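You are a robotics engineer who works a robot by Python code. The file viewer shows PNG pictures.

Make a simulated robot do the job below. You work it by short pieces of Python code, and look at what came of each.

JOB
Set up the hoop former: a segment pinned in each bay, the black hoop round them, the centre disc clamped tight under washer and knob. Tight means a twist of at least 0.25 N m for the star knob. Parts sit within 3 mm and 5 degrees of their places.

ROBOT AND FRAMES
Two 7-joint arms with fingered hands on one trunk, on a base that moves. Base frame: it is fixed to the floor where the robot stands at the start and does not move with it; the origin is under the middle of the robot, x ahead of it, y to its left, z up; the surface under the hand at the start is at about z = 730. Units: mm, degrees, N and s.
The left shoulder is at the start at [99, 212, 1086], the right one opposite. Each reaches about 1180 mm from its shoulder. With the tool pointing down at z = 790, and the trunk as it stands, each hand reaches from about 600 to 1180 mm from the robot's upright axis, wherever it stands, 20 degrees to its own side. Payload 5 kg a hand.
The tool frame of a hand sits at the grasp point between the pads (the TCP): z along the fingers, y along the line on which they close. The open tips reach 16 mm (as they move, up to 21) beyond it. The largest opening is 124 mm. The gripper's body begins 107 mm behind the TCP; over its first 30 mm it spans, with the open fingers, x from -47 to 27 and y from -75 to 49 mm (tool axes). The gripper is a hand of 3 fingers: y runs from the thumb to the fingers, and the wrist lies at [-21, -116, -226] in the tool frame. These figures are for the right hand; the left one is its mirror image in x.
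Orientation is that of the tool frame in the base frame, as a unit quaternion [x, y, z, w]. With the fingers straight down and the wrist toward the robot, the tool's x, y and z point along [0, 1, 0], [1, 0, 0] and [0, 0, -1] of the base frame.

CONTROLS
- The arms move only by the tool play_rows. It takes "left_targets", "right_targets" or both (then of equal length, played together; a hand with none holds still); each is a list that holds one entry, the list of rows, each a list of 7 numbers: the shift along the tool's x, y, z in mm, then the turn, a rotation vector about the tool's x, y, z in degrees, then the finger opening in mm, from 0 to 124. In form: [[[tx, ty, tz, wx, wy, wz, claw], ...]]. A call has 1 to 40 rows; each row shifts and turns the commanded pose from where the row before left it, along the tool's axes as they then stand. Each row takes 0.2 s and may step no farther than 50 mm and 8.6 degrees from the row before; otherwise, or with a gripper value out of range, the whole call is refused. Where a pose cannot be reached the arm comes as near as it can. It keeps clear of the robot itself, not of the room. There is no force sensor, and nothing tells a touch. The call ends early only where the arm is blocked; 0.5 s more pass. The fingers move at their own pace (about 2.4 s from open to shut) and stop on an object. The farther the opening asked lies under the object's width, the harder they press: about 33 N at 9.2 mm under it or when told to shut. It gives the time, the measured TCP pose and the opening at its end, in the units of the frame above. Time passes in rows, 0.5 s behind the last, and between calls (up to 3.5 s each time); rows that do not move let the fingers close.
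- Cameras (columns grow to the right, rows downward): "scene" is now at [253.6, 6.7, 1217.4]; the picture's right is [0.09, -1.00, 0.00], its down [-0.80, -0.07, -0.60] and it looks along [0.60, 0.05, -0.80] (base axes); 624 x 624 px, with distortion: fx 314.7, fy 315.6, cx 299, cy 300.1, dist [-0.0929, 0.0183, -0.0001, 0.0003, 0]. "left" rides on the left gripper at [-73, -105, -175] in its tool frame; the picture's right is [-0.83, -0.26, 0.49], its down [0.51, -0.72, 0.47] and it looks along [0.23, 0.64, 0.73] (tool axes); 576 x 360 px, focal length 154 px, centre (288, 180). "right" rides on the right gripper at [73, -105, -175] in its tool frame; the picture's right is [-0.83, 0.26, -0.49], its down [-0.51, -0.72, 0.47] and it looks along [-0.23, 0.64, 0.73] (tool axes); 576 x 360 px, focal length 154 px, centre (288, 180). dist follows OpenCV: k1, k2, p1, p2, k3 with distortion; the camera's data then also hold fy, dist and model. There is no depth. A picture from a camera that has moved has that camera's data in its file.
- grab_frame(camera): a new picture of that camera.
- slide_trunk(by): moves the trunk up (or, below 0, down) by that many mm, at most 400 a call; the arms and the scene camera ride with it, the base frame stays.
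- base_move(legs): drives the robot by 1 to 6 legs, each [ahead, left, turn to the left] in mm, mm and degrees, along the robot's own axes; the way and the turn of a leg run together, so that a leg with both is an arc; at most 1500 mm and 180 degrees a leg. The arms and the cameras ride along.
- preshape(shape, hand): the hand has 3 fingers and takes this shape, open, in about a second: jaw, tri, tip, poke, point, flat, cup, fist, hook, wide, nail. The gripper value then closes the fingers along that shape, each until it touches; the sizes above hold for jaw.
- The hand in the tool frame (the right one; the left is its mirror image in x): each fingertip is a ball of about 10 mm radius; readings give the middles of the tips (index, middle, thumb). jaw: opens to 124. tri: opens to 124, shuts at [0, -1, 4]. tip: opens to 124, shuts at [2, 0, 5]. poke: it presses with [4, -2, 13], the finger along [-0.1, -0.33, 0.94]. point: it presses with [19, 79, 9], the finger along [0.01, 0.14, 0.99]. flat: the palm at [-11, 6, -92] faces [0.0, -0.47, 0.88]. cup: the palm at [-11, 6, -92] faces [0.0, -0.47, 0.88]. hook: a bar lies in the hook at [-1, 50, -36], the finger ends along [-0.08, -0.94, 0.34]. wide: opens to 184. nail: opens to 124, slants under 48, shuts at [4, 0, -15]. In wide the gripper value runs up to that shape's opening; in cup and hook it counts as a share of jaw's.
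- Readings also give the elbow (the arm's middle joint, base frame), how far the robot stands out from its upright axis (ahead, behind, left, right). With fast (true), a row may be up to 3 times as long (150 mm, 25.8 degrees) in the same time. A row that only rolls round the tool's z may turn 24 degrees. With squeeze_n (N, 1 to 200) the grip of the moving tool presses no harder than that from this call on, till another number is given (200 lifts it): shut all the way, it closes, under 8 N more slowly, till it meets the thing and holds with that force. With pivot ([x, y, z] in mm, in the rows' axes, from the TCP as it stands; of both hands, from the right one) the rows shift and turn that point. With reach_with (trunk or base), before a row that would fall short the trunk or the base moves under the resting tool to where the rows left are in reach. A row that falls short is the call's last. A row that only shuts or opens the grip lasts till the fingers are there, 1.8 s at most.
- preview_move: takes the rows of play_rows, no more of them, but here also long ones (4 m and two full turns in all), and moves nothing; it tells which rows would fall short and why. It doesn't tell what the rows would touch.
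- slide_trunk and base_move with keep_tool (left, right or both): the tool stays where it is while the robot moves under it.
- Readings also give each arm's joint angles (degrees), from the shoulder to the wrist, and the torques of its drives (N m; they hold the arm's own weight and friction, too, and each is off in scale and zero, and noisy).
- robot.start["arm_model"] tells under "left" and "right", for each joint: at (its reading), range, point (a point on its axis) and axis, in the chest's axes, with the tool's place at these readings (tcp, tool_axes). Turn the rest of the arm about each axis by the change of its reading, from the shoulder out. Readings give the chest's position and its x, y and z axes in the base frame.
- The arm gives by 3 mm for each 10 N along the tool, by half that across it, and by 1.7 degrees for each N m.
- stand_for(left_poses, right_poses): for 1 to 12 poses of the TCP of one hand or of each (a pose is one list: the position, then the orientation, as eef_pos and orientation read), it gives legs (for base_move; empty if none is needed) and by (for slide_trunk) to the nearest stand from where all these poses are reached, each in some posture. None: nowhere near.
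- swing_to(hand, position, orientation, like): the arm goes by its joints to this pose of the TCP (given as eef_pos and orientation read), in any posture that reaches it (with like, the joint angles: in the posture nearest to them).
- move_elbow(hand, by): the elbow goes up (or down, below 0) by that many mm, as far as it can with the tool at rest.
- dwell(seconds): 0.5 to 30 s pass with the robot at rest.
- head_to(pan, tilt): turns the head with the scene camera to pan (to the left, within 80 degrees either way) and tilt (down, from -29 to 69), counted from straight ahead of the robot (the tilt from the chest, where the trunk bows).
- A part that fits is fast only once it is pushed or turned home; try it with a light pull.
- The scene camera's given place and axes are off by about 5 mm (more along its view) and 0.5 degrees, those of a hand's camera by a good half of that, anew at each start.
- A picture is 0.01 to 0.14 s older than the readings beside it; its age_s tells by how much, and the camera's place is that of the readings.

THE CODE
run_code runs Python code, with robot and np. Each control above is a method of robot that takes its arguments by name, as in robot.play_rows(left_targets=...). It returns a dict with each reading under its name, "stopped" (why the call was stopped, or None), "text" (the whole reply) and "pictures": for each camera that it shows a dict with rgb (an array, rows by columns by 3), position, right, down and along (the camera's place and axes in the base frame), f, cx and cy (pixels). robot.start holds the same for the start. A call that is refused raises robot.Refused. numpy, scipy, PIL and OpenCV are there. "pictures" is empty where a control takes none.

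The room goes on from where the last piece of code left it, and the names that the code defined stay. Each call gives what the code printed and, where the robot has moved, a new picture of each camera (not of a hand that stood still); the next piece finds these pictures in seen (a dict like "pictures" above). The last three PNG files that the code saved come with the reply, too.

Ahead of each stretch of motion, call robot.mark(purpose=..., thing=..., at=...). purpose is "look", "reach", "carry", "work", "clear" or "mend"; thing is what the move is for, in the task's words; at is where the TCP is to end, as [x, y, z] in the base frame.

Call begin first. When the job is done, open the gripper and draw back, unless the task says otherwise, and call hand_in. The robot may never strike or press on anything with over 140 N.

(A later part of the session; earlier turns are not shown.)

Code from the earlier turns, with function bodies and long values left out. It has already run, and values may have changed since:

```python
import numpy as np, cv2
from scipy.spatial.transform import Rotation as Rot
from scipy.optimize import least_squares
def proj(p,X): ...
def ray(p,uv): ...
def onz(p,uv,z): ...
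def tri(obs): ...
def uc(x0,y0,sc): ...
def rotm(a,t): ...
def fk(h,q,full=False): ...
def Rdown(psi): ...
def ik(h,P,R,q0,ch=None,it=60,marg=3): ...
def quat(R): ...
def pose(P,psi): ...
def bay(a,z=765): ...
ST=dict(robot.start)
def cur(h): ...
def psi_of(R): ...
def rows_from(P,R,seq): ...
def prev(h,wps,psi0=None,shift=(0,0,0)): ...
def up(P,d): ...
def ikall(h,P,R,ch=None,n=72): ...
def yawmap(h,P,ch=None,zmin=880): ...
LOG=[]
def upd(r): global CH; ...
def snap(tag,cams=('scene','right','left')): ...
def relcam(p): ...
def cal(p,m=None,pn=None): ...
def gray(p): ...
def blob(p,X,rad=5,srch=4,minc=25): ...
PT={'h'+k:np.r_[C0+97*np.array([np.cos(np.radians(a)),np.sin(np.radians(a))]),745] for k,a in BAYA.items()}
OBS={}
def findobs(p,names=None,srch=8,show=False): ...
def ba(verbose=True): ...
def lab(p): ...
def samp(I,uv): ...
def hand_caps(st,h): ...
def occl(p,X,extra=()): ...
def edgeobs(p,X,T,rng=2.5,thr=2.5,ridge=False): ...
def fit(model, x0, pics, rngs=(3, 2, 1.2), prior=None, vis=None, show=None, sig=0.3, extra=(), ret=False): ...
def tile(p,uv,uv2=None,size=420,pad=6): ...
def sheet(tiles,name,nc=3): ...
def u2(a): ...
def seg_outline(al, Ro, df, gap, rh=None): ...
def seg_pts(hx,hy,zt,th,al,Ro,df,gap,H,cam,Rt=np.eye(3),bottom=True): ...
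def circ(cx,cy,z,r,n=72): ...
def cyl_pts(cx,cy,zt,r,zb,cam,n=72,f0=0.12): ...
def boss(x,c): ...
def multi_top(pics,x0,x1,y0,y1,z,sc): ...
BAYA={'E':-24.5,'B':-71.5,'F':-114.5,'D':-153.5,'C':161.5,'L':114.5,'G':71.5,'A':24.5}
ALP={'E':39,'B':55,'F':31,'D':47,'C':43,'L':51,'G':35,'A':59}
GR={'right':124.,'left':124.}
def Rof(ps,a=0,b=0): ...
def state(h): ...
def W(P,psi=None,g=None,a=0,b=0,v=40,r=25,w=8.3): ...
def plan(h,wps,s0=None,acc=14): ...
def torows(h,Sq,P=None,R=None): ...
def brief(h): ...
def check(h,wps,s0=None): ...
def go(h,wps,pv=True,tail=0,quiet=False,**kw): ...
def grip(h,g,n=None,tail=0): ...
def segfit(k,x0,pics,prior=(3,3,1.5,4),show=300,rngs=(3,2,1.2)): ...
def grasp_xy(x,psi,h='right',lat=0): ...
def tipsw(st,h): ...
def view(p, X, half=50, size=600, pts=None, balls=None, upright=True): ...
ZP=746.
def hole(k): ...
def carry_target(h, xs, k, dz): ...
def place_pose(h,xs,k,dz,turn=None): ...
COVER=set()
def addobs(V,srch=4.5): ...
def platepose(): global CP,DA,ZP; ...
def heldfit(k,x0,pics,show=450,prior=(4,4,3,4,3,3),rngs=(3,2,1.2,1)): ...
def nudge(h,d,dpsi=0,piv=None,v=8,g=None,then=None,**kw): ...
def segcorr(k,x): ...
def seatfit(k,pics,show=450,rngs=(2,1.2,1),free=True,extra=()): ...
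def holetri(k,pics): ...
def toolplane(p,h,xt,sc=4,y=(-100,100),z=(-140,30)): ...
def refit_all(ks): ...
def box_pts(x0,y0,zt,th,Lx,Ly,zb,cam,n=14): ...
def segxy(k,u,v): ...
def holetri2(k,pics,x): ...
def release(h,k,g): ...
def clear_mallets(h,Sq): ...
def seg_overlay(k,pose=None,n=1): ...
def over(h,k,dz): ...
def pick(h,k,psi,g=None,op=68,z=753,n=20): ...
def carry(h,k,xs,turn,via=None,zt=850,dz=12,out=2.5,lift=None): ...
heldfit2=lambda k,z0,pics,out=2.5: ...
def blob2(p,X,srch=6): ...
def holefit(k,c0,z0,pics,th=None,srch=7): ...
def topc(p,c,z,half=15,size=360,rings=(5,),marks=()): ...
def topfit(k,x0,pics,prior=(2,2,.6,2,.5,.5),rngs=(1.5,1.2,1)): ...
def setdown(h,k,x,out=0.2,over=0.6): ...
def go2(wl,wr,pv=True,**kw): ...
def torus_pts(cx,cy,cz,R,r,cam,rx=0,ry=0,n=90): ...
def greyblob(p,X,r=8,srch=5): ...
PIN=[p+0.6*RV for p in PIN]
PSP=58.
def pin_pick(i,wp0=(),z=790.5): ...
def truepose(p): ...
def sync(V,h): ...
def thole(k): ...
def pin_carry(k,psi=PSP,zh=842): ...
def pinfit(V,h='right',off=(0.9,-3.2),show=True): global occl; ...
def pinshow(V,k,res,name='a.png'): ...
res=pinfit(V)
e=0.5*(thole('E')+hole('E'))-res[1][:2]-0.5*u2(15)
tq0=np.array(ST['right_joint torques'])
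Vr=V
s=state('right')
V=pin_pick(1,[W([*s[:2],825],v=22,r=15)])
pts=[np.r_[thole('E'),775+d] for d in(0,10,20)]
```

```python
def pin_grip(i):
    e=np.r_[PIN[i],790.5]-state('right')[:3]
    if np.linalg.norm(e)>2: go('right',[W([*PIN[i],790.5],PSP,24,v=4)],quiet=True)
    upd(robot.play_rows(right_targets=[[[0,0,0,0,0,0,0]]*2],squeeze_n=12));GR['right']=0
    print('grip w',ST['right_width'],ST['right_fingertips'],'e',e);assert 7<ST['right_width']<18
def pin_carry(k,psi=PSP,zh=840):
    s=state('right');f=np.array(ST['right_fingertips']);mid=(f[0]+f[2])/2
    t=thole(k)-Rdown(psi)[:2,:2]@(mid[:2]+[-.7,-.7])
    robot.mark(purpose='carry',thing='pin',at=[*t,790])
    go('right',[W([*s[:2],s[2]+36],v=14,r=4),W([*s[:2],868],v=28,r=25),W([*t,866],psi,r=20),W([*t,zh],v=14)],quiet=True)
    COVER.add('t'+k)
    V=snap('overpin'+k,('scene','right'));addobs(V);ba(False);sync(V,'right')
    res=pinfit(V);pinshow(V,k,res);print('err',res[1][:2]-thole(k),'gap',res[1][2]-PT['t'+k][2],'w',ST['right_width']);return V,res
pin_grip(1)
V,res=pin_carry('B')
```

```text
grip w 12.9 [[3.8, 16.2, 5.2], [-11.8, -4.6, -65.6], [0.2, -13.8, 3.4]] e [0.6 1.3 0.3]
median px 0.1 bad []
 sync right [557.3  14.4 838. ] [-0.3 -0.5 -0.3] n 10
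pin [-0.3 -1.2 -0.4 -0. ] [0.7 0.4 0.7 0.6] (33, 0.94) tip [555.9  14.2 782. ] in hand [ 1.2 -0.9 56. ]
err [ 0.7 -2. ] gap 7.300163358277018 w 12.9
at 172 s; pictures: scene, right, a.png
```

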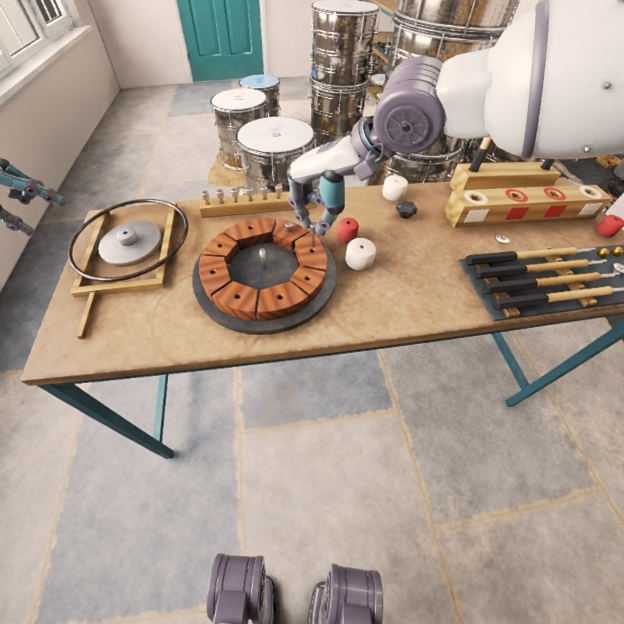

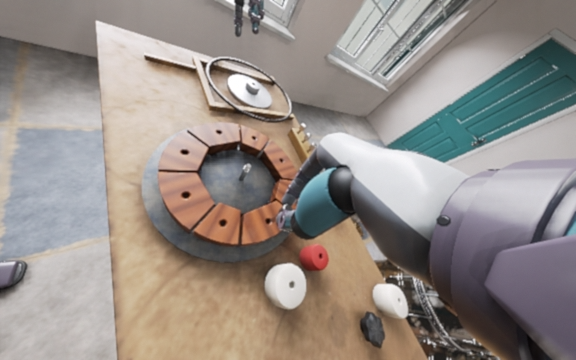

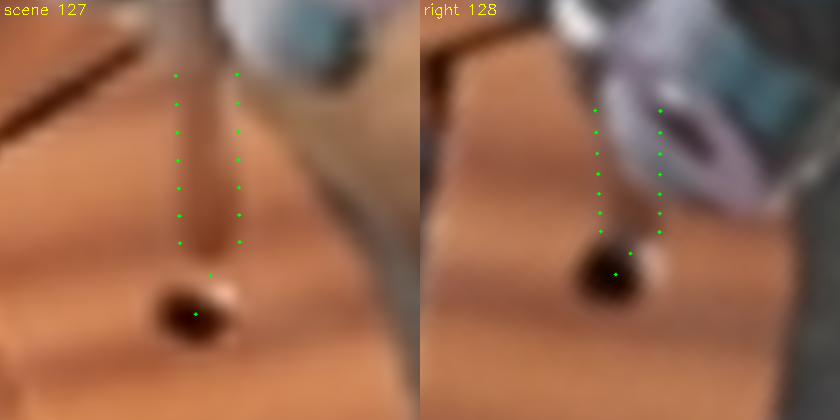

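```python
ZH=790.
def pin_insert(k,res):
    s=state('right');e=thole(k)-res[1][:2];e2=hole(k)-0.5*(res[0][:2]+res[1][:2]);tq0=np.array(ST['right_joint torques']);kw=dict(a=s[4],b=s[5])
    robot.mark(purpose='work',thing='pin',at=[*(s[:2]+e2),ZH])
    go('right',[W([*(s[:2]+e),s[2]-3.5],v=4,r=1,**kw),W([*(s[:2]+e),822],v=5,r=2,**kw),W([*(s[:2]+e2),805],v=8,r=2,**kw),W([*(s[:2]+e2),ZH],v=5,**kw)],quiet=True)
    V=snap('homepin'+k,('scene','right'));addobs(V);ba(False);sync(V,'right')
    print('dtq',np.array(ST['right_joint torques'])-tq0,'z',state('right')[2],'w',ST['right_width'],ST['right_fingertips'])
    return V
def pin_release(k):
    robot.mark(purpose='clear',thing='pin',at=[*state('right')[:2],825])
    upd(robot.play_rows(right_targets=[[[0,0,0,0,0,0,32]]]));GR['right']=32
    V=snap('relpin'+k,('scene','right'));addobs(V);ba(False);sync(V,'right')
    o=[(cal(p),greyblob(p,np.r_[hole(k),790.5])[0]) for p in V.values()];X,e=tri(o)
    print('head',k,X-np.r_[hole(k),ZP+27.6],[(onz(q,uv,ZP+43.4)[:2]-hole(k)).round(1) for q,uv in o])
    pts=[np.r_[hole(k),ZP+27.6+d] for d in(0,16)]
    return V,[view(p,np.r_[hole(k),782],22,300,pts=pts) for p in V.values()]
V=pin_insert('B',res)
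V,TL=pin_release('B');sheet(TL,'b.png')
```

```text
median px 0.1 bad []
 sync right [553.3  17.6 790.4] [-0.5  0.3 -0.7] n 10
dtq [-0.6  1.3 -0.8  0.9 -0.1 -0.6  0. ] z 790.4083294565651 w 13.0 [[3.8, 16.2, 5.2], [-12.4, -2.0, -70.3], [0.2, -13.8, 3.4]]
median px 0.1 bad []
 sync right [553.3  18.  790.8] [-0.4  0.4 -0.6] n 10
head B [-0.1  2.1 15.3] [array([-0.9,  1.9]), array([-0.3,  2.1])]
at 177 s; pictures: scene, right, b.png
```

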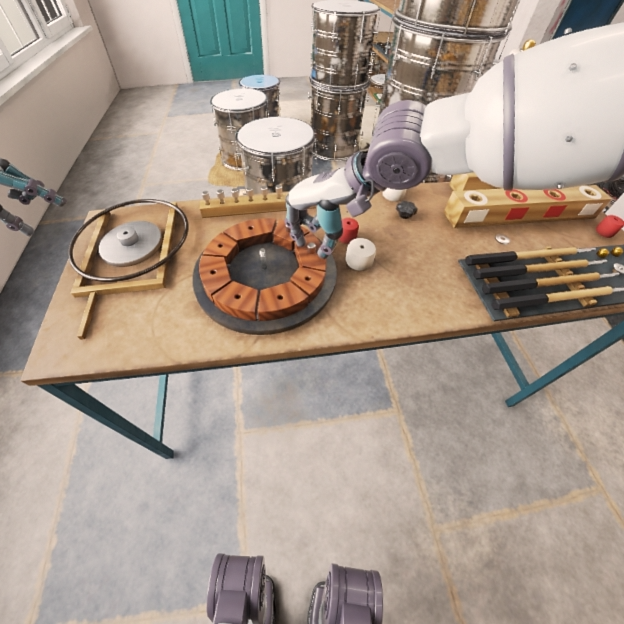

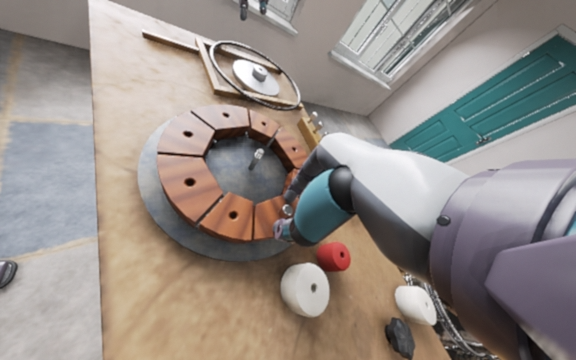

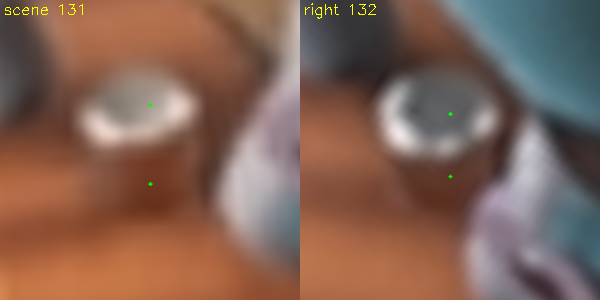

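```python
def inhand(p): return p['rgb'][203:228,278:300].astype(float)
def pin_cycle(i,k):
    s=state('right')
    V=pin_pick(i,[W([*s[:2],826],v=22,r=15)]);ba(False);sync(V,'right')
    pin_grip(i)
    V,res=pin_carry(k);Vh=V
    res=(res[0]+[0,.7,0],res[1]+[0,.7,0])+res[2:]
    assert np.linalg.norm(res[1][:2]-thole(k))<4.5 and 4<res[1][2]-PT['t'+k][2]<13
    V=pin_insert(k,res)
    P,R=cur('right');f=np.array(ST['right_fingertips'])
    assert 10<ST['right_width']<15.5 and state('right')[2]<792.5
    Vi=V
    V,TL=pin_release(k)
    sheet([view(Vh['scene'],res[1]+[0,0,15],35,300,pts=[res[1]]),view(Vi['right'],np.r_[hole(k),785],22,300)]+TL,'a.png',4)
pin_cycle(2,'F')
```

```text
median px 0.1 bad []
 sync right [744.9 107.5 790.1] [ 0.6 -0.4 -0.4] n 3
grip w 10.1 [[1.5, 16.3, 5.0], [-11.1, -4.9, -66.3], [-0.3, -13.9, 2.9]] e [-1.   0.5  0.4]
median px 0.1 bad []
 sync right [484.9  18.5 841.1] [ 1.  -1.  -0.1] n 8
pin [ 0.1 -0.   0.1 -0.4] [0.7 0.4 0.7 0.6] (30, 0.97) tip [485.3  18.4 785.1] in hand [-0.6  0.3 56. ]
err [ 1.8 -2. ] gap 10.393455308927514 w 10.0
median px 0.1 bad []
 sync right [481.   19.4 791.1] [-0.2 -1.6 -0.5] n 6
dtq [-2.7  0.5 -2.1  3.7  0.3 -0.3  0. ] z 791.1011028182362 w 10.0 [[1.5, 16.3, 5.0], [-12.5, -2.8, -71.2], [-0.3, -13.9, 2.9]]
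Traceback (most recent call last):
  File "code79", line 16, in <module>
    pin_cycle(2,'F')
    ~~~~~~~~~^^^^^^^
  File "code79", line 12, in pin_cycle
    assert 10<ST['right_width']<15.5 and state('right')[2]<792.5
           ^^^^^^^^^^^^^^^^^^^^^^^^^^^^^^^^^^^^^^^^^^^^^^^^^^^^^
AssertionError
at 187 s; pictures: scene, right, a.png
```

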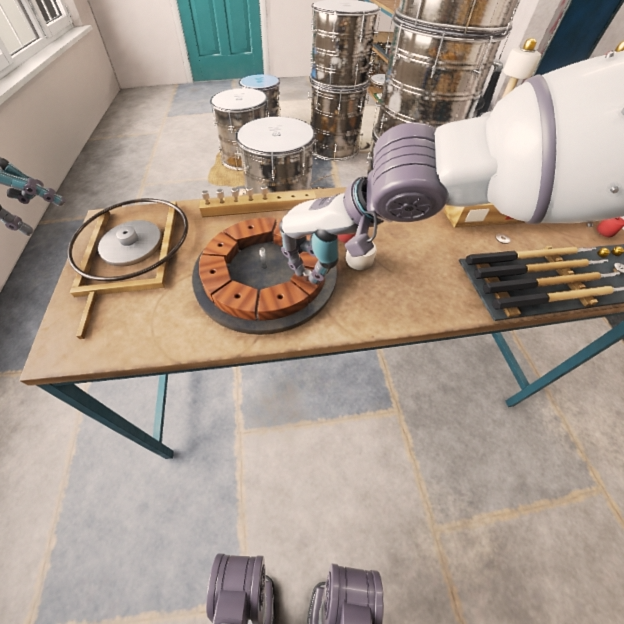

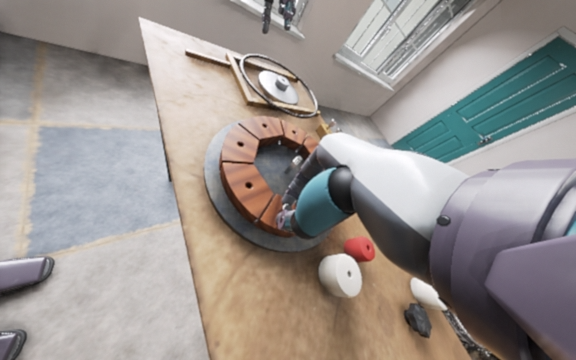

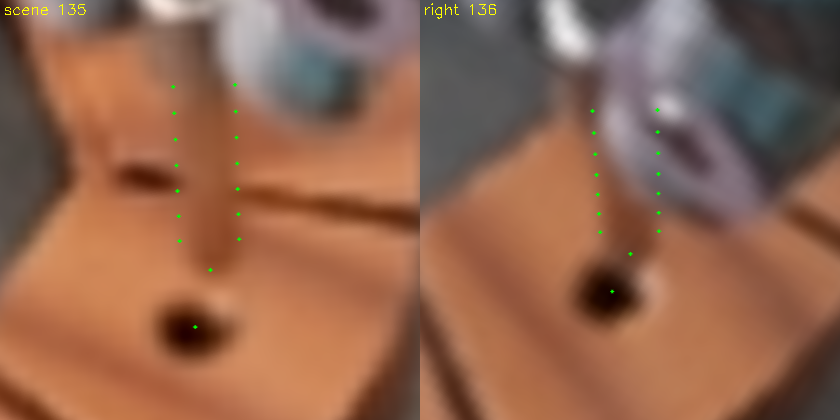

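```python
V,TL=pin_release('F');sheet(TL,'b.png')
def pin_cycle(i,k):
    s=state('right')
    V=pin_pick(i,[W([*s[:2],826],v=22,r=15)]);ba(False);sync(V,'right')
    pin_grip(i);w0=ST['right_width']
    V,res=pin_carry(k);Vh=V
    res=(res[0]+[0,.7,0],res[1]+[0,.7,0])+res[2:]
    assert np.linalg.norm(res[1][:2]-thole(k))<4.5 and 4<res[1][2]-PT['t'+k][2]<13
    V=pin_insert(k,res)
    assert abs(ST['right_width']-w0)<2.8 and state('right')[2]<792.5
    Vi=V
    V,TL=pin_release(k)
    sheet([view(Vh['scene'],res[1]+[0,0,15],35,300,pts=[res[1]]),view(Vi['right'],np.r_[hole(k),785],22,300)]+TL,'a.png',4)
def headz(k):
    o=[(cal(p),greyblob(p,np.r_[hole(k),790.5])[0]) for p in LOG[-2:]];return np.array([np.linalg.norm(onz(q,uv,ZP+43.4)[:2]-hole(k)) for q,uv in o])
if headz('F').max()<3: pin_cycle(3,'D')
```

```text
median px 0.1 bad []
 sync right [481.4  19.8 789.1] [-0.4 -0.6  0.3] n 6
head F [ 2.5 -0.6 12.4] [array([-0.8, -0.9]), array([ 0.5, -1.5])]
median px 0.1 bad []
 sync right [735.2 141.9 790.2] [-0.  -0.7  1.1] n 3
grip w 10.4 [[2.9, 14.9, 5.2], [-12.9, -4.4, -65.4], [0.3, -16.5, 3.7]] e [ 1.1 -0.8  0.3]
median px 0.1 bad []
 sync right [439.   63.9 843.9] [ 2.2 -0.4  0.8] n 6
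pin [ 0.2 -1.4  0.2 -1.2] [0.7 0.4 0.7 0.6] (29, 1.0) tip [437.6  60.1 787.9] in hand [-0.8 -3.4 56. ]
err [ 1.8 -4.7] gap 13.062597075477356 w 11.4
Traceback (most recent call last):
  File "code80", line 17, in <module>
    if headz('F').max()<3: pin_cycle(3,'D')
                           ~~~~~~~~~^^^^^^^
  File "code80", line 9, in pin_cycle
    assert np.linalg.norm(res[1][:2]-thole(k))<4.5 and 4<res[1][2]-PT['t'+k][2]<13
           ^^^^^^^^^^^^^^^^^^^^^^^^^^^^^^^^^^^^^^^^^^^^^^^^^^^^^^^^^^^^^^^^^^^^^^^
AssertionError
at 199 s; pictures: scene, right, b.png, a.png
```

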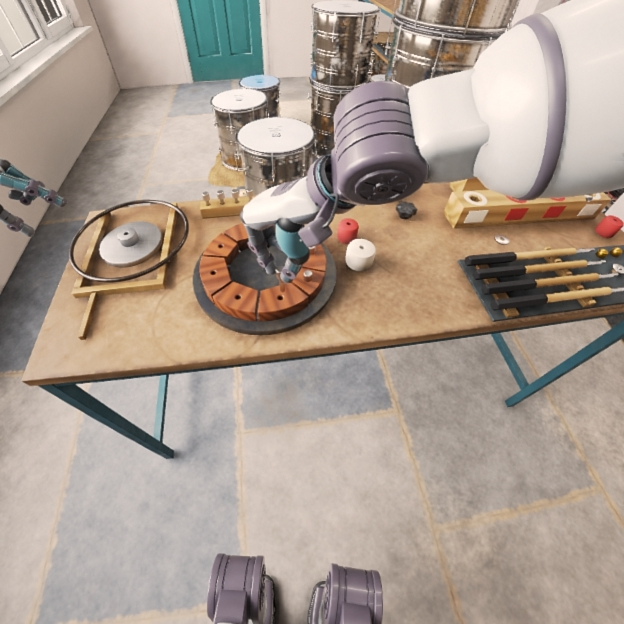

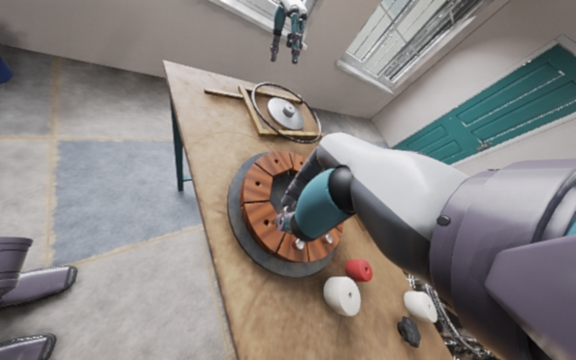

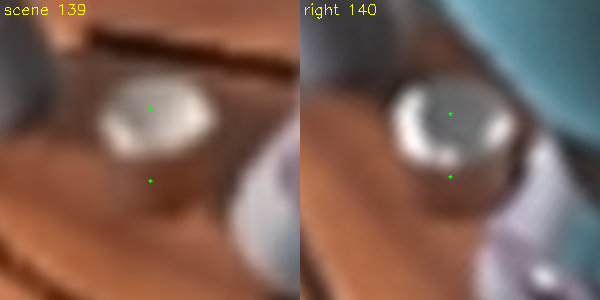

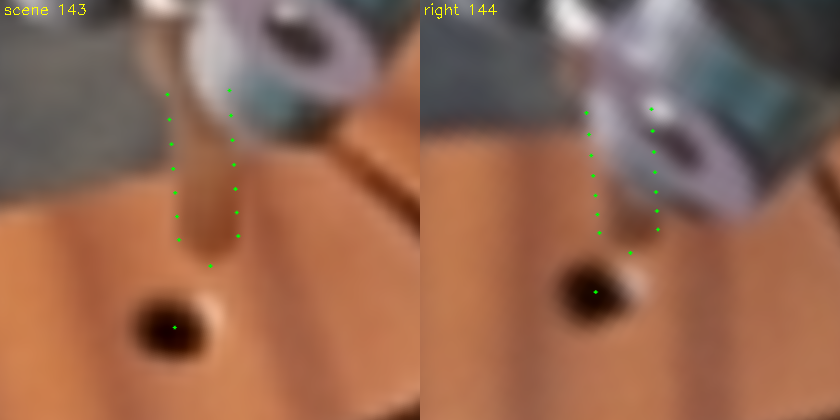

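```python
V={'scene':LOG[-2],'right':LOG[-1]};res=pinfit(V)
res=(res[0]+[0.3,.7,0],res[1]+[0.8,.5,0])+res[2:]
def pin_insert(k,res):
    s=state('right');e=thole(k)-res[1][:2];e2=hole(k)+[0,.3]-(0.7*res[0][:2]+0.3*res[1][:2]);tq0=np.array(ST['right_joint torques']);kw=dict(a=s[4],b=s[5])
    robot.mark(purpose='work',thing='pin',at=[*(s[:2]+e2),ZH])
    go('right',[W([*(s[:2]+e),min(s[2]-2,836)],v=4,r=1,**kw),W([*(s[:2]+e),822],v=5,r=2,**kw),W([*(s[:2]+e2),805],v=8,r=2,**kw),W([*(s[:2]+e2),ZH],v=5,**kw)],quiet=True)
    V=snap('homepin'+k,('scene','right'));addobs(V);ba(False);sync(V,'right')
    print('dtq',np.array(ST['right_joint torques'])-tq0,'z',state('right')[2],'w',ST['right_width'],ST['right_fingertips'])
    return V
w0=ST['right_width'];V=pin_insert('D',res);Vi=V
assert abs(ST['right_width']-w0)<2.8 and state('right')[2]<792.5
V,TL=pin_release('D');sheet([view(Vi['right'],np.r_[hole('D'),785],22,300)]+TL,'a.png')
```

```text
pin [ 0.2 -1.4  0.2 -1.2] [0.7 0.4 0.7 0.6] (29, 1.0) tip [437.6  60.1 787.9] in hand [-0.8 -3.4 56. ]
median px 0.1 bad []
 sync right [436.3  67.7 791.1] [ 0.7 -0.3  0.1] n 5
dtq [-2.3  0.9 -2.7  2.5  0.3 -0.2 -0.1] z 791.0811843067688 w 11.3 [[2.9, 14.9, 5.2], [-12.5, -2.2, -69.8], [0.3, -16.5, 3.7]]
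median px 0.1 bad []
 sync right [435.6  68.  791.2] [ 0.2 -0.2  0.2] n 5
head D [7.7 0.6 6.1] [array([ 0.4, -0.6]), array([ 1. , -2.1])]
at 203 s; pictures: scene, right, a.png
```

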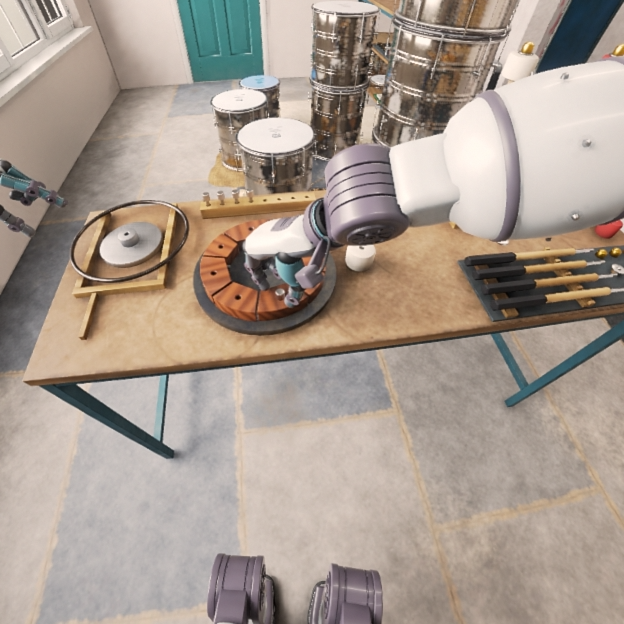

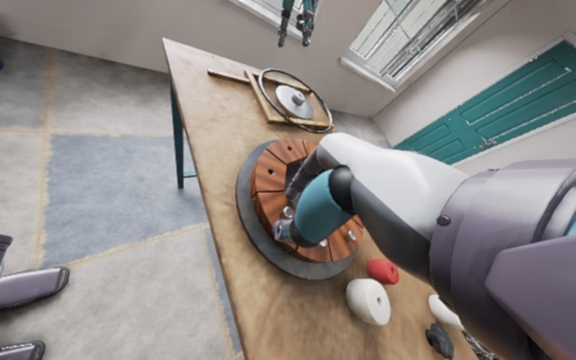

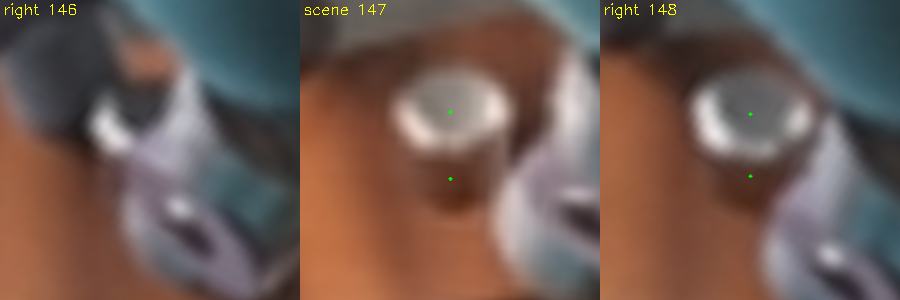

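```python
def pin_cycle(i,k):
    s=state('right')
    V=pin_pick(i,[W([*s[:2],826],v=22,r=15)]);ba(False);sync(V,'right')
    pin_grip(i);w0=ST['right_width']
    V,res=pin_carry(k);Vh=V
    res=(res[0]+[0.2,.6,0],res[1]+[0.4,.5,0])+res[2:]
    assert np.linalg.norm(res[1][:2]-thole(k))<6 and 4<res[1][2]-PT['t'+k][2]<16
    V=pin_insert(k,res)
    assert abs(ST['right_width']-w0)<3.2 and state('right')[2]<792.5
    Vi=V
    V,TL=pin_release(k)
    sheet([view(Vh['scene'],res[1]+[0,0,15],35,300,pts=[res[1]]),view(Vi['right'],np.r_[hole(k),785],22,300)]+TL,'a.png',4)
pin_cycle(4,'C')
```

```text
median px 0.1 bad []
 sync right [728.1 174.8 787.4] [-0.1  0.1  0.9] n 3
grip w 8.2 [[4.1, 14.1, 4.9], [-12.3, -4.8, -68.4], [-0.4, -16.0, 3.3]] e [ 0.6 -0.5  3.1]
median px 0.1 bad []
 sync right [432.2 140.2 839.9] [-0.6  0.1  0.4] n 4
pin [ 0.3 -0.9 -0.  -0.2] [0.7 0.5 0.8 0.6] (28, 0.96) tip [430.7 137.3 783.9] in hand [-0.2 -3.2 56. ]
err [ 0.2 -2.2] gap 8.837190725218534 w 8.2
median px 0.1 bad []
 sync right [432.8 141.5 791. ] [-0.4 -0.9  0.4] n 2
dtq [ 0.   1.5  0.7  1.1 -0.3  0.1 -0.1] z 791.0062138259045 w 8.2 [[3.0, 12.7, 5.5], [-12.1, -2.7, -71.6], [0.9, -15.8, 3.2]]
median px 0.1 bad []
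 sync right [432.2 142.6 790.5] [-0.9 -1.   0.1] n 2
head C [-15.6 -15.8  36.1] [array([  1., -12.]), array([-3.8, -9.2])]
at 218 s; pictures: scene, right, a.png
```

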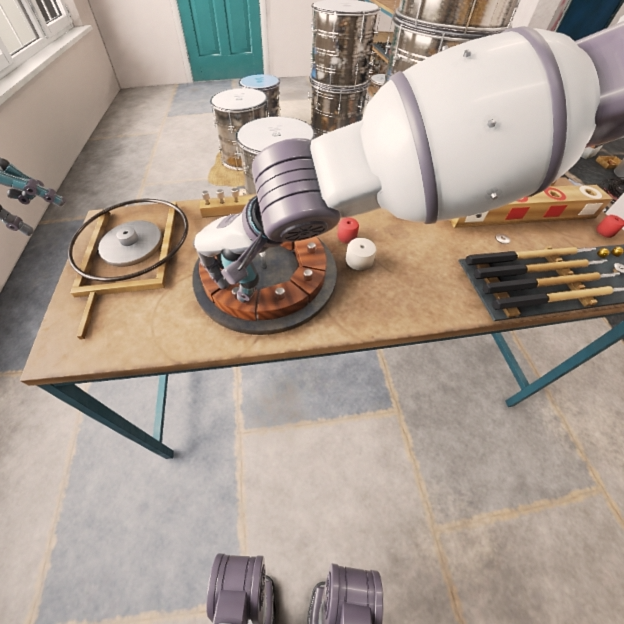

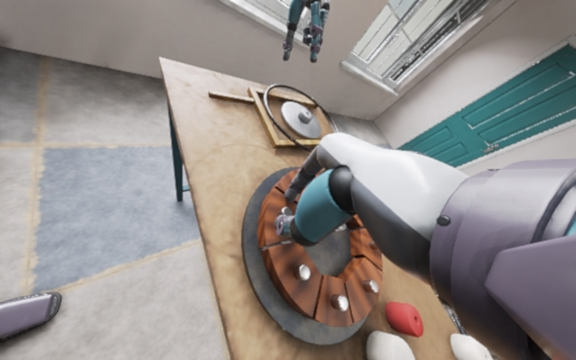

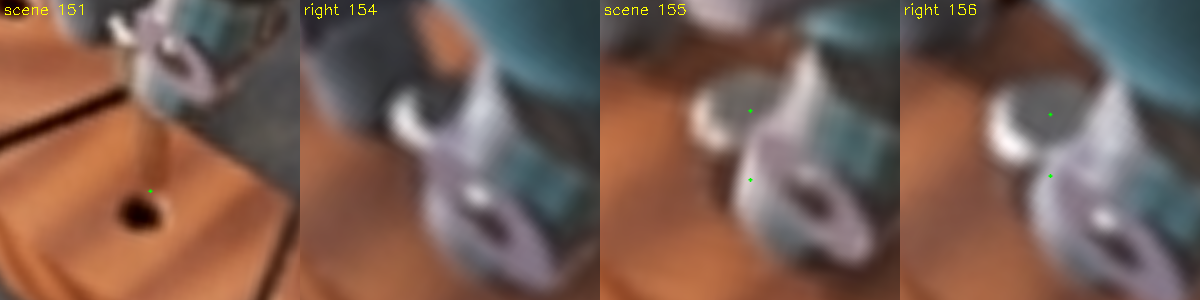

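```python
brief('right');print(robot.grab_frame(camera='right')['text'])
for i in(-14,-10,-2): print(LOG[i]['tag'],LOG[i]['st']['right_width'],LOG[i]['st']['right_fingertips'],LOG[i]['st']['t'])
sheet([view(LOG[i],np.r_[hole('C'),800],60,500,balls=tipsw(ST,'right')[[0,2]]) for i in(-2,-1)],'a.png')
```

```text
right t 217.8 state [432.2 142.6 790.5  57.9   0.1  -0. ] w 34.2 tips [[1.5, 26.9, 5.9], [-12.1, -4.9, -68.4], [0.3, -20.6, 2.2]] q [141.6, 23.6, -115.1, 122.3, 58.7, -40.8, 57.8] tq [38.78, 3.52, 15.7, 1.05, 0.26, -0.07, 0.3] elb [388.5, -376.4, 1186.3]
taken
overpinD 11.4 [[2.9, 14.9, 5.2], [-13.1, -3.6, -71.1], [0.3, -16.5, 3.7]] 198.7
relpinD 36.7 [[1.4, 31.0, 5.1], [-12.7, -5.3, -59.4], [0.5, -26.8, 3.3]] 203.1
relpinC 34.2 [[1.5, 26.9, 5.9], [-12.1, -4.9, -68.4], [0.3, -20.6, 2.2]] 217.8
at 218 s; pictures: a.png
```

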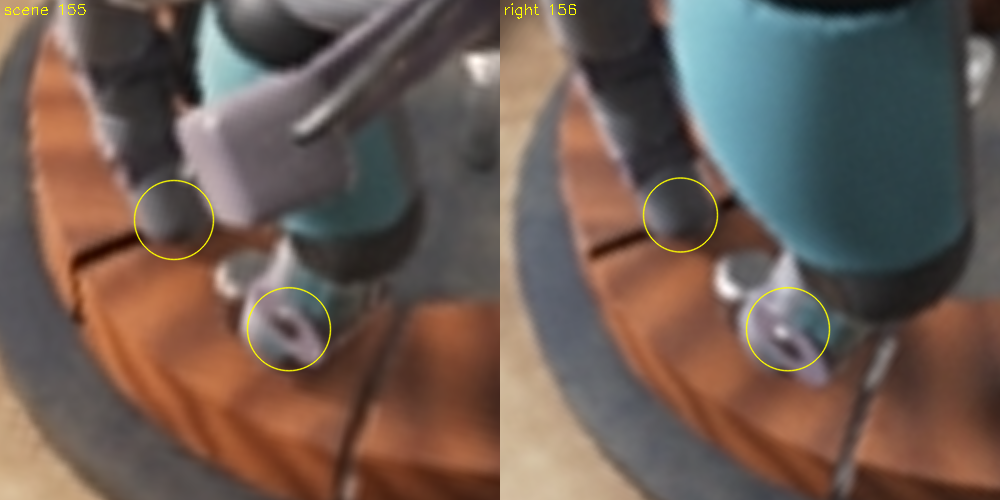

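```python
_pc=pin_carry
def pin_cycle(i,k,psi=PSP):
    s=state('right')
    V=pin_pick(i,[W([*s[:2],826],v=22,r=15)]);ba(False);sync(V,'right')
    pin_grip(i);w0=ST['right_width']
    V,res=pin_carry(k,psi);Vh=V
    res=(res[0]+[0.2,.6,0],res[1]+[0.4,.5,0])+res[2:]
    assert np.linalg.norm(res[1][:2]-thole(k))<6 and 4<res[1][2]-PT['t'+k][2]<16
    V=pin_insert(k,res)
    assert abs(ST['right_width']-w0)<3.2 and state('right')[2]<792.5
    Vi=V
    V,TL=pin_release(k);print(ST['right_fingertips'])
    sheet([view(Vh['scene'],res[1]+[0,0,15],35,300,pts=[res[1]]),view(Vi['right'],np.r_[hole(k),785],22,300)]+TL,'a.png',4)
ZH=790.5
pin_cycle(5,'L',72)
```

```text
median px 0.1 bad []
 sync right [721.2 207.5 789.7] [-0.5  0.   0.9] n 3
grip w 11.3 [[3.3, 13.0, 4.7], [-12.2, -5.2, -67.1], [-0.1, -17.1, 2.2]] e [-0.1 -0.1  0.8]
median px 0.1 bad []
 sync right [484.9 199.7 841.7] [0.6 0.8 0.5] n 2
pin [ 0.2 -1.  -0.3  0.1] [0.7 0.5 0.7 0.6] (26, 0.96) tip [482.8 196.3 785.7] in hand [ 0.8 -3.6 56. ]
err [ 0.1 -1.5] gap 10.685321561788442 w 11.2
median px 0.1 bad []
 sync right [484.  200.2 791.2] [ 1.3 -1.3  0.6] n 2
dtq [ 0.4  1.8 -1.3  1.6 -0.1 -0.4 -0.1] z 791.2498361384121 w 11.2 [[3.3, 13.0, 4.7], [-11.9, -3.4, -71.2], [-0.1, -17.1, 2.2]]
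median px 0.1 bad []
 sync right [484.4 200.  790.6] [ 1.3 -1.3  0.5] n 2
head L [ 1.2  0.3 15.1] [array([ 0.5, -0.7]), array([0.9, 0.6])]
[[1.2, 27.1, 5.6], [-12.3, -4.3, -58.0], [-0.6, -26.0, 3.8]]
at 232 s; pictures: scene, right, a.png
```

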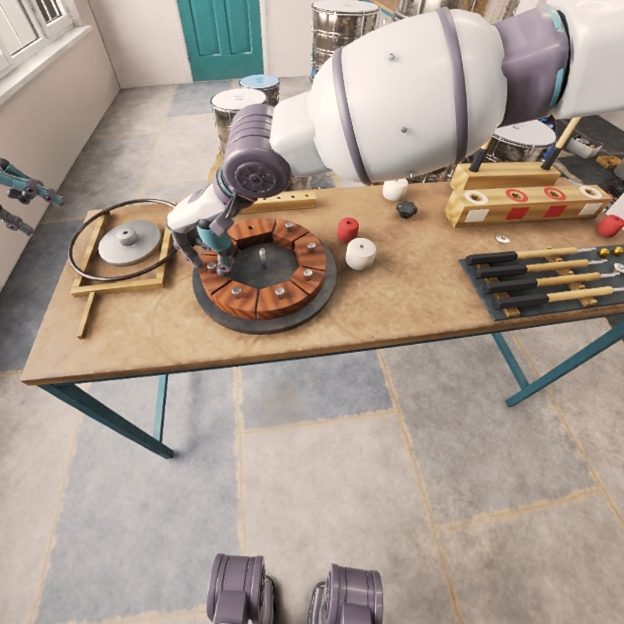

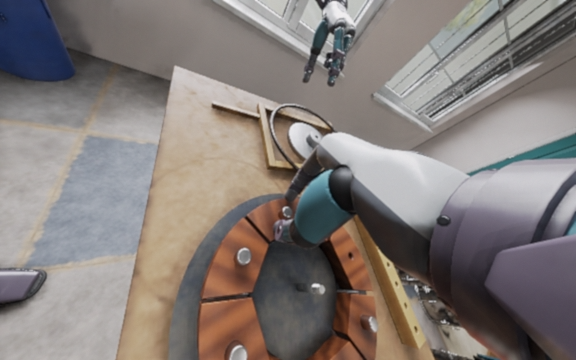

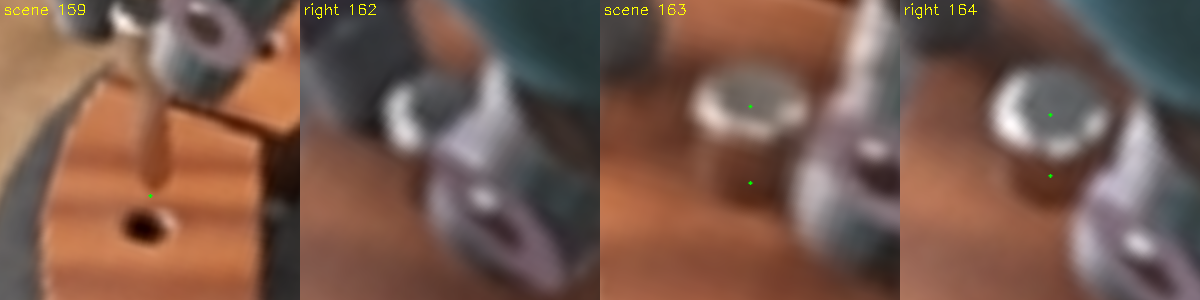

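```python
for i in range(6): PT['r%d'%i]=np.r_[PIN[i],758.5]
for j in range(133,len(LOG)):
    p=LOG[j];n_=2+int((j-133)//8);ks=['r%d'%i for i in range(min(6,n_))];o=occl(p,np.array([PT[k] for k in ks]));findobs(p,[k for k,b in zip(ks,o) if not b],srch=4)
for k in ['r%d'%i for i in range(6)]:
    if sum(1 for i,j in OBS if j==k)<3:
        PT.pop(k);[OBS.pop(kk) for kk in list(OBS) if kk[1]==k]
ba(False);print({k:PT[k] for k in PT if k[0]=='r'})
pin_cycle(6,'G',68)
```

```text
median px 0.11 bad [((143, 'tF'), np.float64(1.7)), ((146, 'tB'), np.float64(1.7)), ((148, 'tB'), np.float64(1.5)), ((151, 'tF'), np.float64(1.2)), ((151, 'tE'), np.float64(1.3)), ((151, 'tB'), np.float64(1.1)), ((152, 'tD'), np.float64(1.3)), ((153, 'tF'), np.float64(1.2))]
{'red': array([647.6, -56. , 774.9]), 'r0': array([759. ,  41.7, 759.3]), 'r1': array([751.4,  74.7, 759.2]), 'r2': array([743.8, 107.9, 759.1]), 'r3': array([736.1, 140.8, 759.2])}
median px 0.11 bad [((143, 'tF'), np.float64(1.7)), ((146, 'tB'), np.float64(1.7)), ((148, 'tB'), np.float64(1.5)), ((151, 'tF'), np.float64(1.2)), ((151, 'tE'), np.float64(1.3)), ((151, 'tB'), np.float64(1.1)), ((152, 'tD'), np.float64(1.3)), ((153, 'tF'), np.float64(1.2))]
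 sync right [712.5 241.5 790.4] [-1.   0.1  0.6] n 6
grip w 8.7 [[3.0, 12.9, 4.9], [-12.7, -3.8, -66.5], [-0.2, -16.3, 3.0]] e [ 1.  -0.9  0.1]
median px 0.11 bad [((143, 'tF'), np.float64(1.7)), ((146, 'tB'), np.float64(1.7)), ((148, 'tB'), np.float64(1.5)), ((151, 'tF'), np.float64(1.2)), ((151, 'tE'), np.float64(1.3)), ((151, 'tB'), np.float64(1.1)), ((152, 'tD'), np.float64(1.3)), ((153, 'tF'), np.float64(1.2))]
 sync right [555.5 201.4 841.2] [-0.4  0.3 -0.3] n 6
pin [ 0.5 -1.5  0.2 -0.7] [0.7 0.5 0.7 0.6] (31, 0.97) tip [554.5 197.6 785.2] in hand [-0.8 -4.1 56. ]
err [ 0.6 -3.4] gap 10.174259464912666 w 9.9
median px 0.11 bad [((143, 'tF'), np.float64(1.7)), ((146, 'tB'), np.float64(1.7)), ((148, 'tB'), np.float64(1.5)), ((151, 'tF'), np.float64(1.2)), ((151, 'tE'), np.float64(1.3)), ((151, 'tB'), np.float64(1.1)), ((152, 'tD'), np.float64(1.3)), ((153, 'tF'), np.float64(1.2))]
 sync right [552.7 205.3 790.8] [-1.  -1.7 -0.5] n 6
dtq [ 0.  -1.8 -3.3 -0.5  0.1 -0.3 -0.3] z 790.7521306858547 w 12.5 [[3.0, 12.9, 4.9], [-11.8, -2.9, -71.2], [2.3, -16.1, 2.7]]
Traceback (most recent call last):
  File "code85", line 9, in <module>
    pin_cycle(6,'G',68)
    ~~~~~~~~~^^^^^^^^^^
  File "code84", line 11, in pin_cycle
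    assert abs(ST['right_width']-w0)<3.2 and state('right')[2]<792.5
           ^^^^^^^^^^^^^^^^^^^^^^^^^^^^^^^^^^^^^^^^^^^^^^^^^^^^^^^^^
AssertionError
at 242 s; pictures: scene, right, a.png
```

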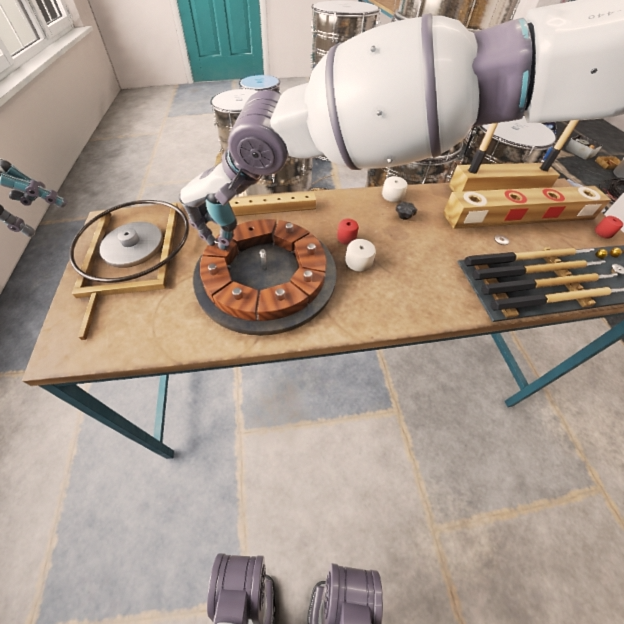

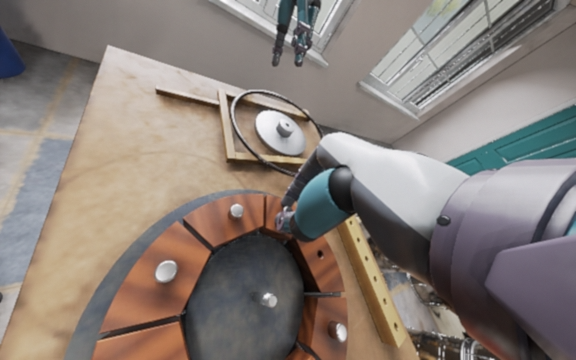

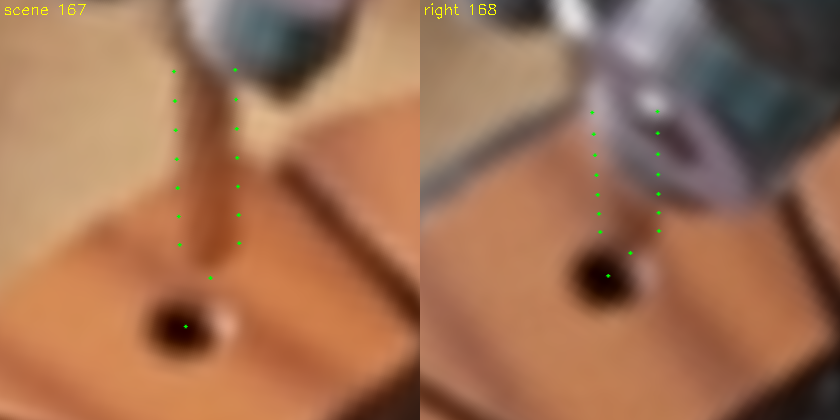

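```python
first={}
for p in LOG:
    if p['tag'].startswith('overpin'): first.setdefault('t'+p['tag'][-1],p['id'])
    elif p['tag'].startswith('over') and len(p['tag'])==5: first.setdefault('h'+p['tag'][-1],p['id'])
    elif p['tag'].startswith('grip') and len(p['tag'])==5: first.setdefault('s'+p['tag'][-1],p['id'])
bad=[kk for kk in OBS if kk[1] in first and kk[0]>first[kk[1]]+1];print(len(bad));[OBS.pop(kk) for kk in bad]
_fo=findobs
def findobs(p,names=None,srch=8,show=False):
    if names is not None and len(names)==0: return
    _fo(p,names,srch,show)
ba(False);platepose()
pts=[np.r_[hole('G'),ZP+27.6+d] for d in(0,16)]
sheet([view(p,np.r_[hole('G'),785],30,400,pts=pts) for p in LOG[-2:]],'a.png')
```

```text
14
median px 0.11 bad []
plate [523.2 108.9] 747.6 dang -0.01
at 242 s; pictures: a.png
```

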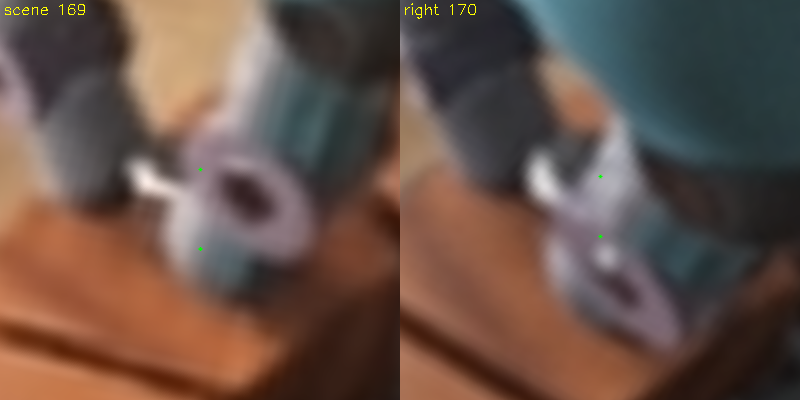

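```python
nudge('right',np.r_[0.4,-1.8,-0.3],quiet=True)
V,TL=pin_release('G');sheet(TL,'b.png');print(ST['right_fingertips'])
if headz('G').min()<2.5: pin_cycle(7,'A',62)
```

```text
median px 0.11 bad []
 sync right [554.1 203.  789.7] [ 0.1 -0.   1. ] n 6
head G [ 0.8  0.7 14.7] [array([-0.5, -0.4]), array([0.2, 0.7])]
[[2.2, 25.6, 4.0], [-13.1, -3.8, -57.9], [0.2, -27.2, 3.0]]
median px 0.11 bad []
 sync right [706.4 274.6 790.9] [ 0.2 -0.1  0.2] n 3
grip w 8.6 [[2.9, 11.9, 6.1], [-14.1, -4.7, -66.7], [-0.3, -16.8, 3.6]] e [-0.5 -0.9 -0.4]
median px 0.11 bad []
 sync right [613.9 150.6 840.1] [ 0.1 -0.7  2.1] n 3
pin [-0.3 -0.6 -0.3 -0.1] [0.7 0.5 0.7 0.6] (27, 0.96) tip [611.8 147.9 784. ] in hand [ 0.6 -3.7 56. ]
err [-0.1 -1.7] gap 9.187627696199797 w 9.4
median px 0.11 bad []
 sync right [613.5 150.9 790.7] [0.9 0.5 0.3] n 3
dtq [-2.5 -1.  -4.5  0.3  0.1 -0.4  0.1] z 790.7209511001536 w 9.6 [[2.6, 12.5, 4.9], [-14.0, -3.4, -71.7], [1.5, -17.7, 3.3]]
median px 0.11 bad []
 sync right [614.2 152.2 790.3] [ 1.  -1.3  0.2] n 3
head A [ 2.9 -7.3 11.6] [array([ -2.8, -10.7]), array([ 0.5, -6.5])]
[[1.3, 25.0, 4.5], [-13.4, -4.4, -59.2], [-0.4, -23.2, 2.8]]
at 257 s; pictures: scene, right, b.png, a.png
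```

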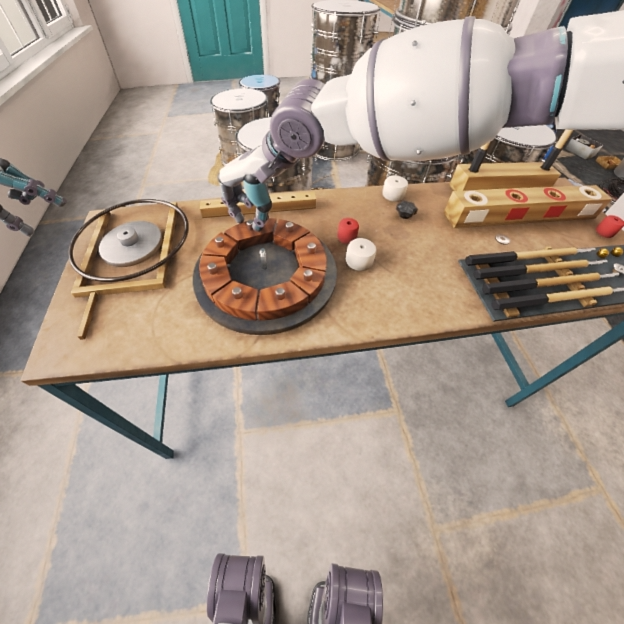

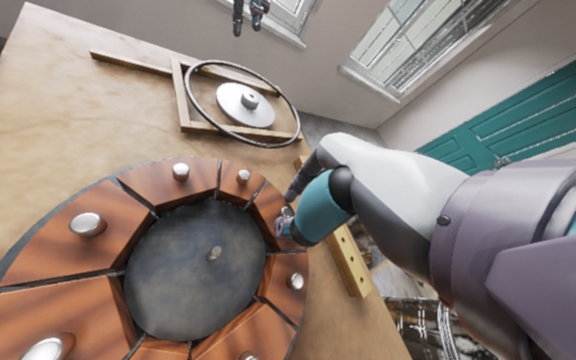

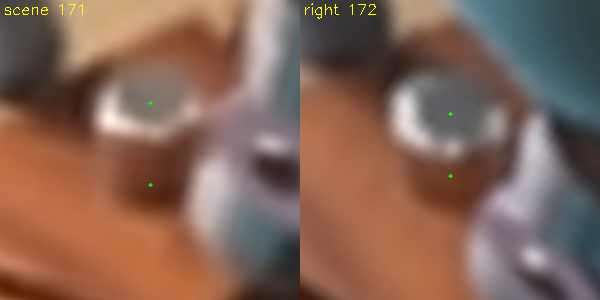

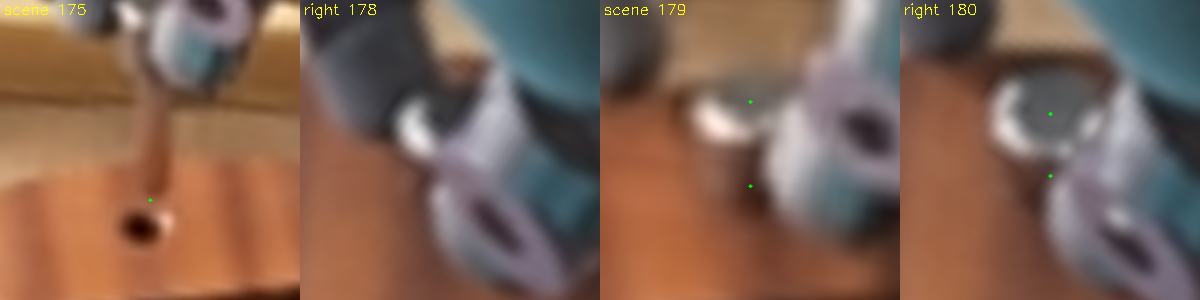

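```python
def hoop_obs(p,x,n=120,half=9):
    q=cal(p);X,T,U=circ(0,0,0,x[3],n);Rt=Rot.from_rotvec([x[4],x[5],0],degrees=True).as_matrix();X=X@Rt.T+x[:3];T=T@Rt.T
    d=q['position']-X;N=np.cross(T,d);N/=np.linalg.norm(N,axis=1,keepdims=True);s=np.arange(-half-3,half+3.01,.25)
    uv=proj(q,X[:,None]+s[None,:,None]*N[:,None]);H,W_=p['rgb'].shape[:2]
    ok=(uv[...,0].min(1)>2)&(uv[...,0].max(1)<W_-3)&(uv[...,1].min(1)>2)&(uv[...,1].max(1)<H-3)&~occl(p,X)
    C=samp(p['rgb'].astype(np.float32),uv);a=C[:,:8].mean(1);b=C[:,-8:].mean(1);out=[]
    for i in range(n):
        if not ok[i]: continue
        if min(a[i,0],b[i,0])<70 or C[i,:8].std(0).max()>7 or C[i,-8:].std(0).max()>7: continue
        e=[]
        for bg,prof,ss in((a[i],C[i],s),(b[i],C[i][::-1],s[::-1])):
            D=np.linalg.norm(prof-bg,axis=1);k0=np.argmax(D>28)
            if D.max()<45 or k0<8: break
            pk=D[k0:k0+12].max();k=np.argmax(D>pk/2)
            if pk<45 or k<8: break
            e.append(ss[k-1]+(ss[k]-ss[k-1])*(pk/2-D[k-1])/(D[k]-D[k-1]))
        if len(e)==2 and 5.5<e[1]-e[0]<12.5: out.append((X[i]+N[i]*(e[0]+e[1])/2,N[i],i,e[1]-e[0]))
    return out
def hoopfit(x0,pics,prior=(5,5,5,2,2,2),n=120,it=3):
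    x=np.array(x0,float);x0=x.copy()
    for _ in range(it):
        O=[hoop_obs(p,x,n) for p in pics];A=[o for oo in O for o in oo];Y=np.array([o[0] for o in A]);N=np.array([o[1] for o in A]);I=np.array([o[2] for o in A])
        def f(x):
            X=circ(0,0,0,x[3],n)[0]@Rot.from_rotvec([x[4],x[5],0],degrees=True).as_matrix().T+x[:3];e=((X[I]-Y)*N).sum(1)/.4
            return np.r_[np.sign(e)*np.sqrt(2*np.log1p(e*e/2)),(x-x0)/prior]
        s=least_squares(f,x);x=s.x
    print('hoop',np.array2string(x,precision=2),'sd',np.sqrt(np.diag(np.linalg.inv(s.jac.T@s.jac))),[len(o) for o in O],'inl',np.mean(abs(s.fun)<1.3).round(2),'width',[round(float(np.median([k[3] for k in o])),1) for o in O if o]);return x
HP=hoopfit([590.5,427.1,755,127.4,0,0],[LOG[i] for i in(0,2,3,13,39,79,81,95,114,126,166,174,179,180)])
def ringfit(pics,show=False):
    out={}
    for k in BAYA:
        def m(x,c):
            X,T,v=seg_pts(*x[:4],ALP[k],122,70,2,27.6,c,bottom=False);v[16:27]=False;v[38:49]=False;return X,T,v
        x,sd,q=fit(m,np.r_[hole(k),ZP+27.6,BAYA[k]],pics,prior=(2,2,.5,2),rngs=(1.6,1.2,1));e=x[:2]-hole(k);U=u2(BAYA[k]);out[k]=x
        print(k,'rad',round(e@U,1),'tan',round(float(np.cross(U,e)),1),'dz',round(x[2]-ZP-27.6,1),'dth',round(x[3]-BAYA[k],1),q,end=' | ')
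    print();return out
RF=ringfit([LOG[i] for i in(164,165,166,169,172,173,174,176,178,179,180)])
```

```text
hoop [591.27 425.01 753.   127.74  -0.     0.05] sd [0.1 0.1 0.1 0.  0.  0. ] [76, 79, 72, 22, 42, 46, 41, 45, 30, 48, 45, 46, 49, 36] inl 0.55 width [8.7, 8.3, 8.5, 9.2, 8.4, 9.1, 9.3, 10.0, 9.8, 9.6, 9.1, 8.7, 8.4, 8.7]
E rad 0.0 tan -0.1 dz 0.7 dth -0.8 (232, 0.92) | B rad -0.8 tan -0.8 dz 0.7 dth -0.9 (102, 0.92) | F rad -0.2 tan -0.7 dz 0.7 dth 1.2 (84, 1.0) | D rad -0.2 tan -0.0 dz 0.8 dth -0.5 (128, 0.99) | C rad 0.2 tan 0.2 dz 1.0 dth 0.4 (211, 0.84) | L rad 0.2 tan -1.0 dz 0.3 dth 0.4 (198, 0.94) | G rad 0.2 tan 0.4 dz 1.3 dth -0.4 (214, 0.83) | A rad 0.2 tan -0.9 dz 0.0 dth 0.8 (209, 0.87) |
at 257 s; pictures: none, as the robot has not moved
```

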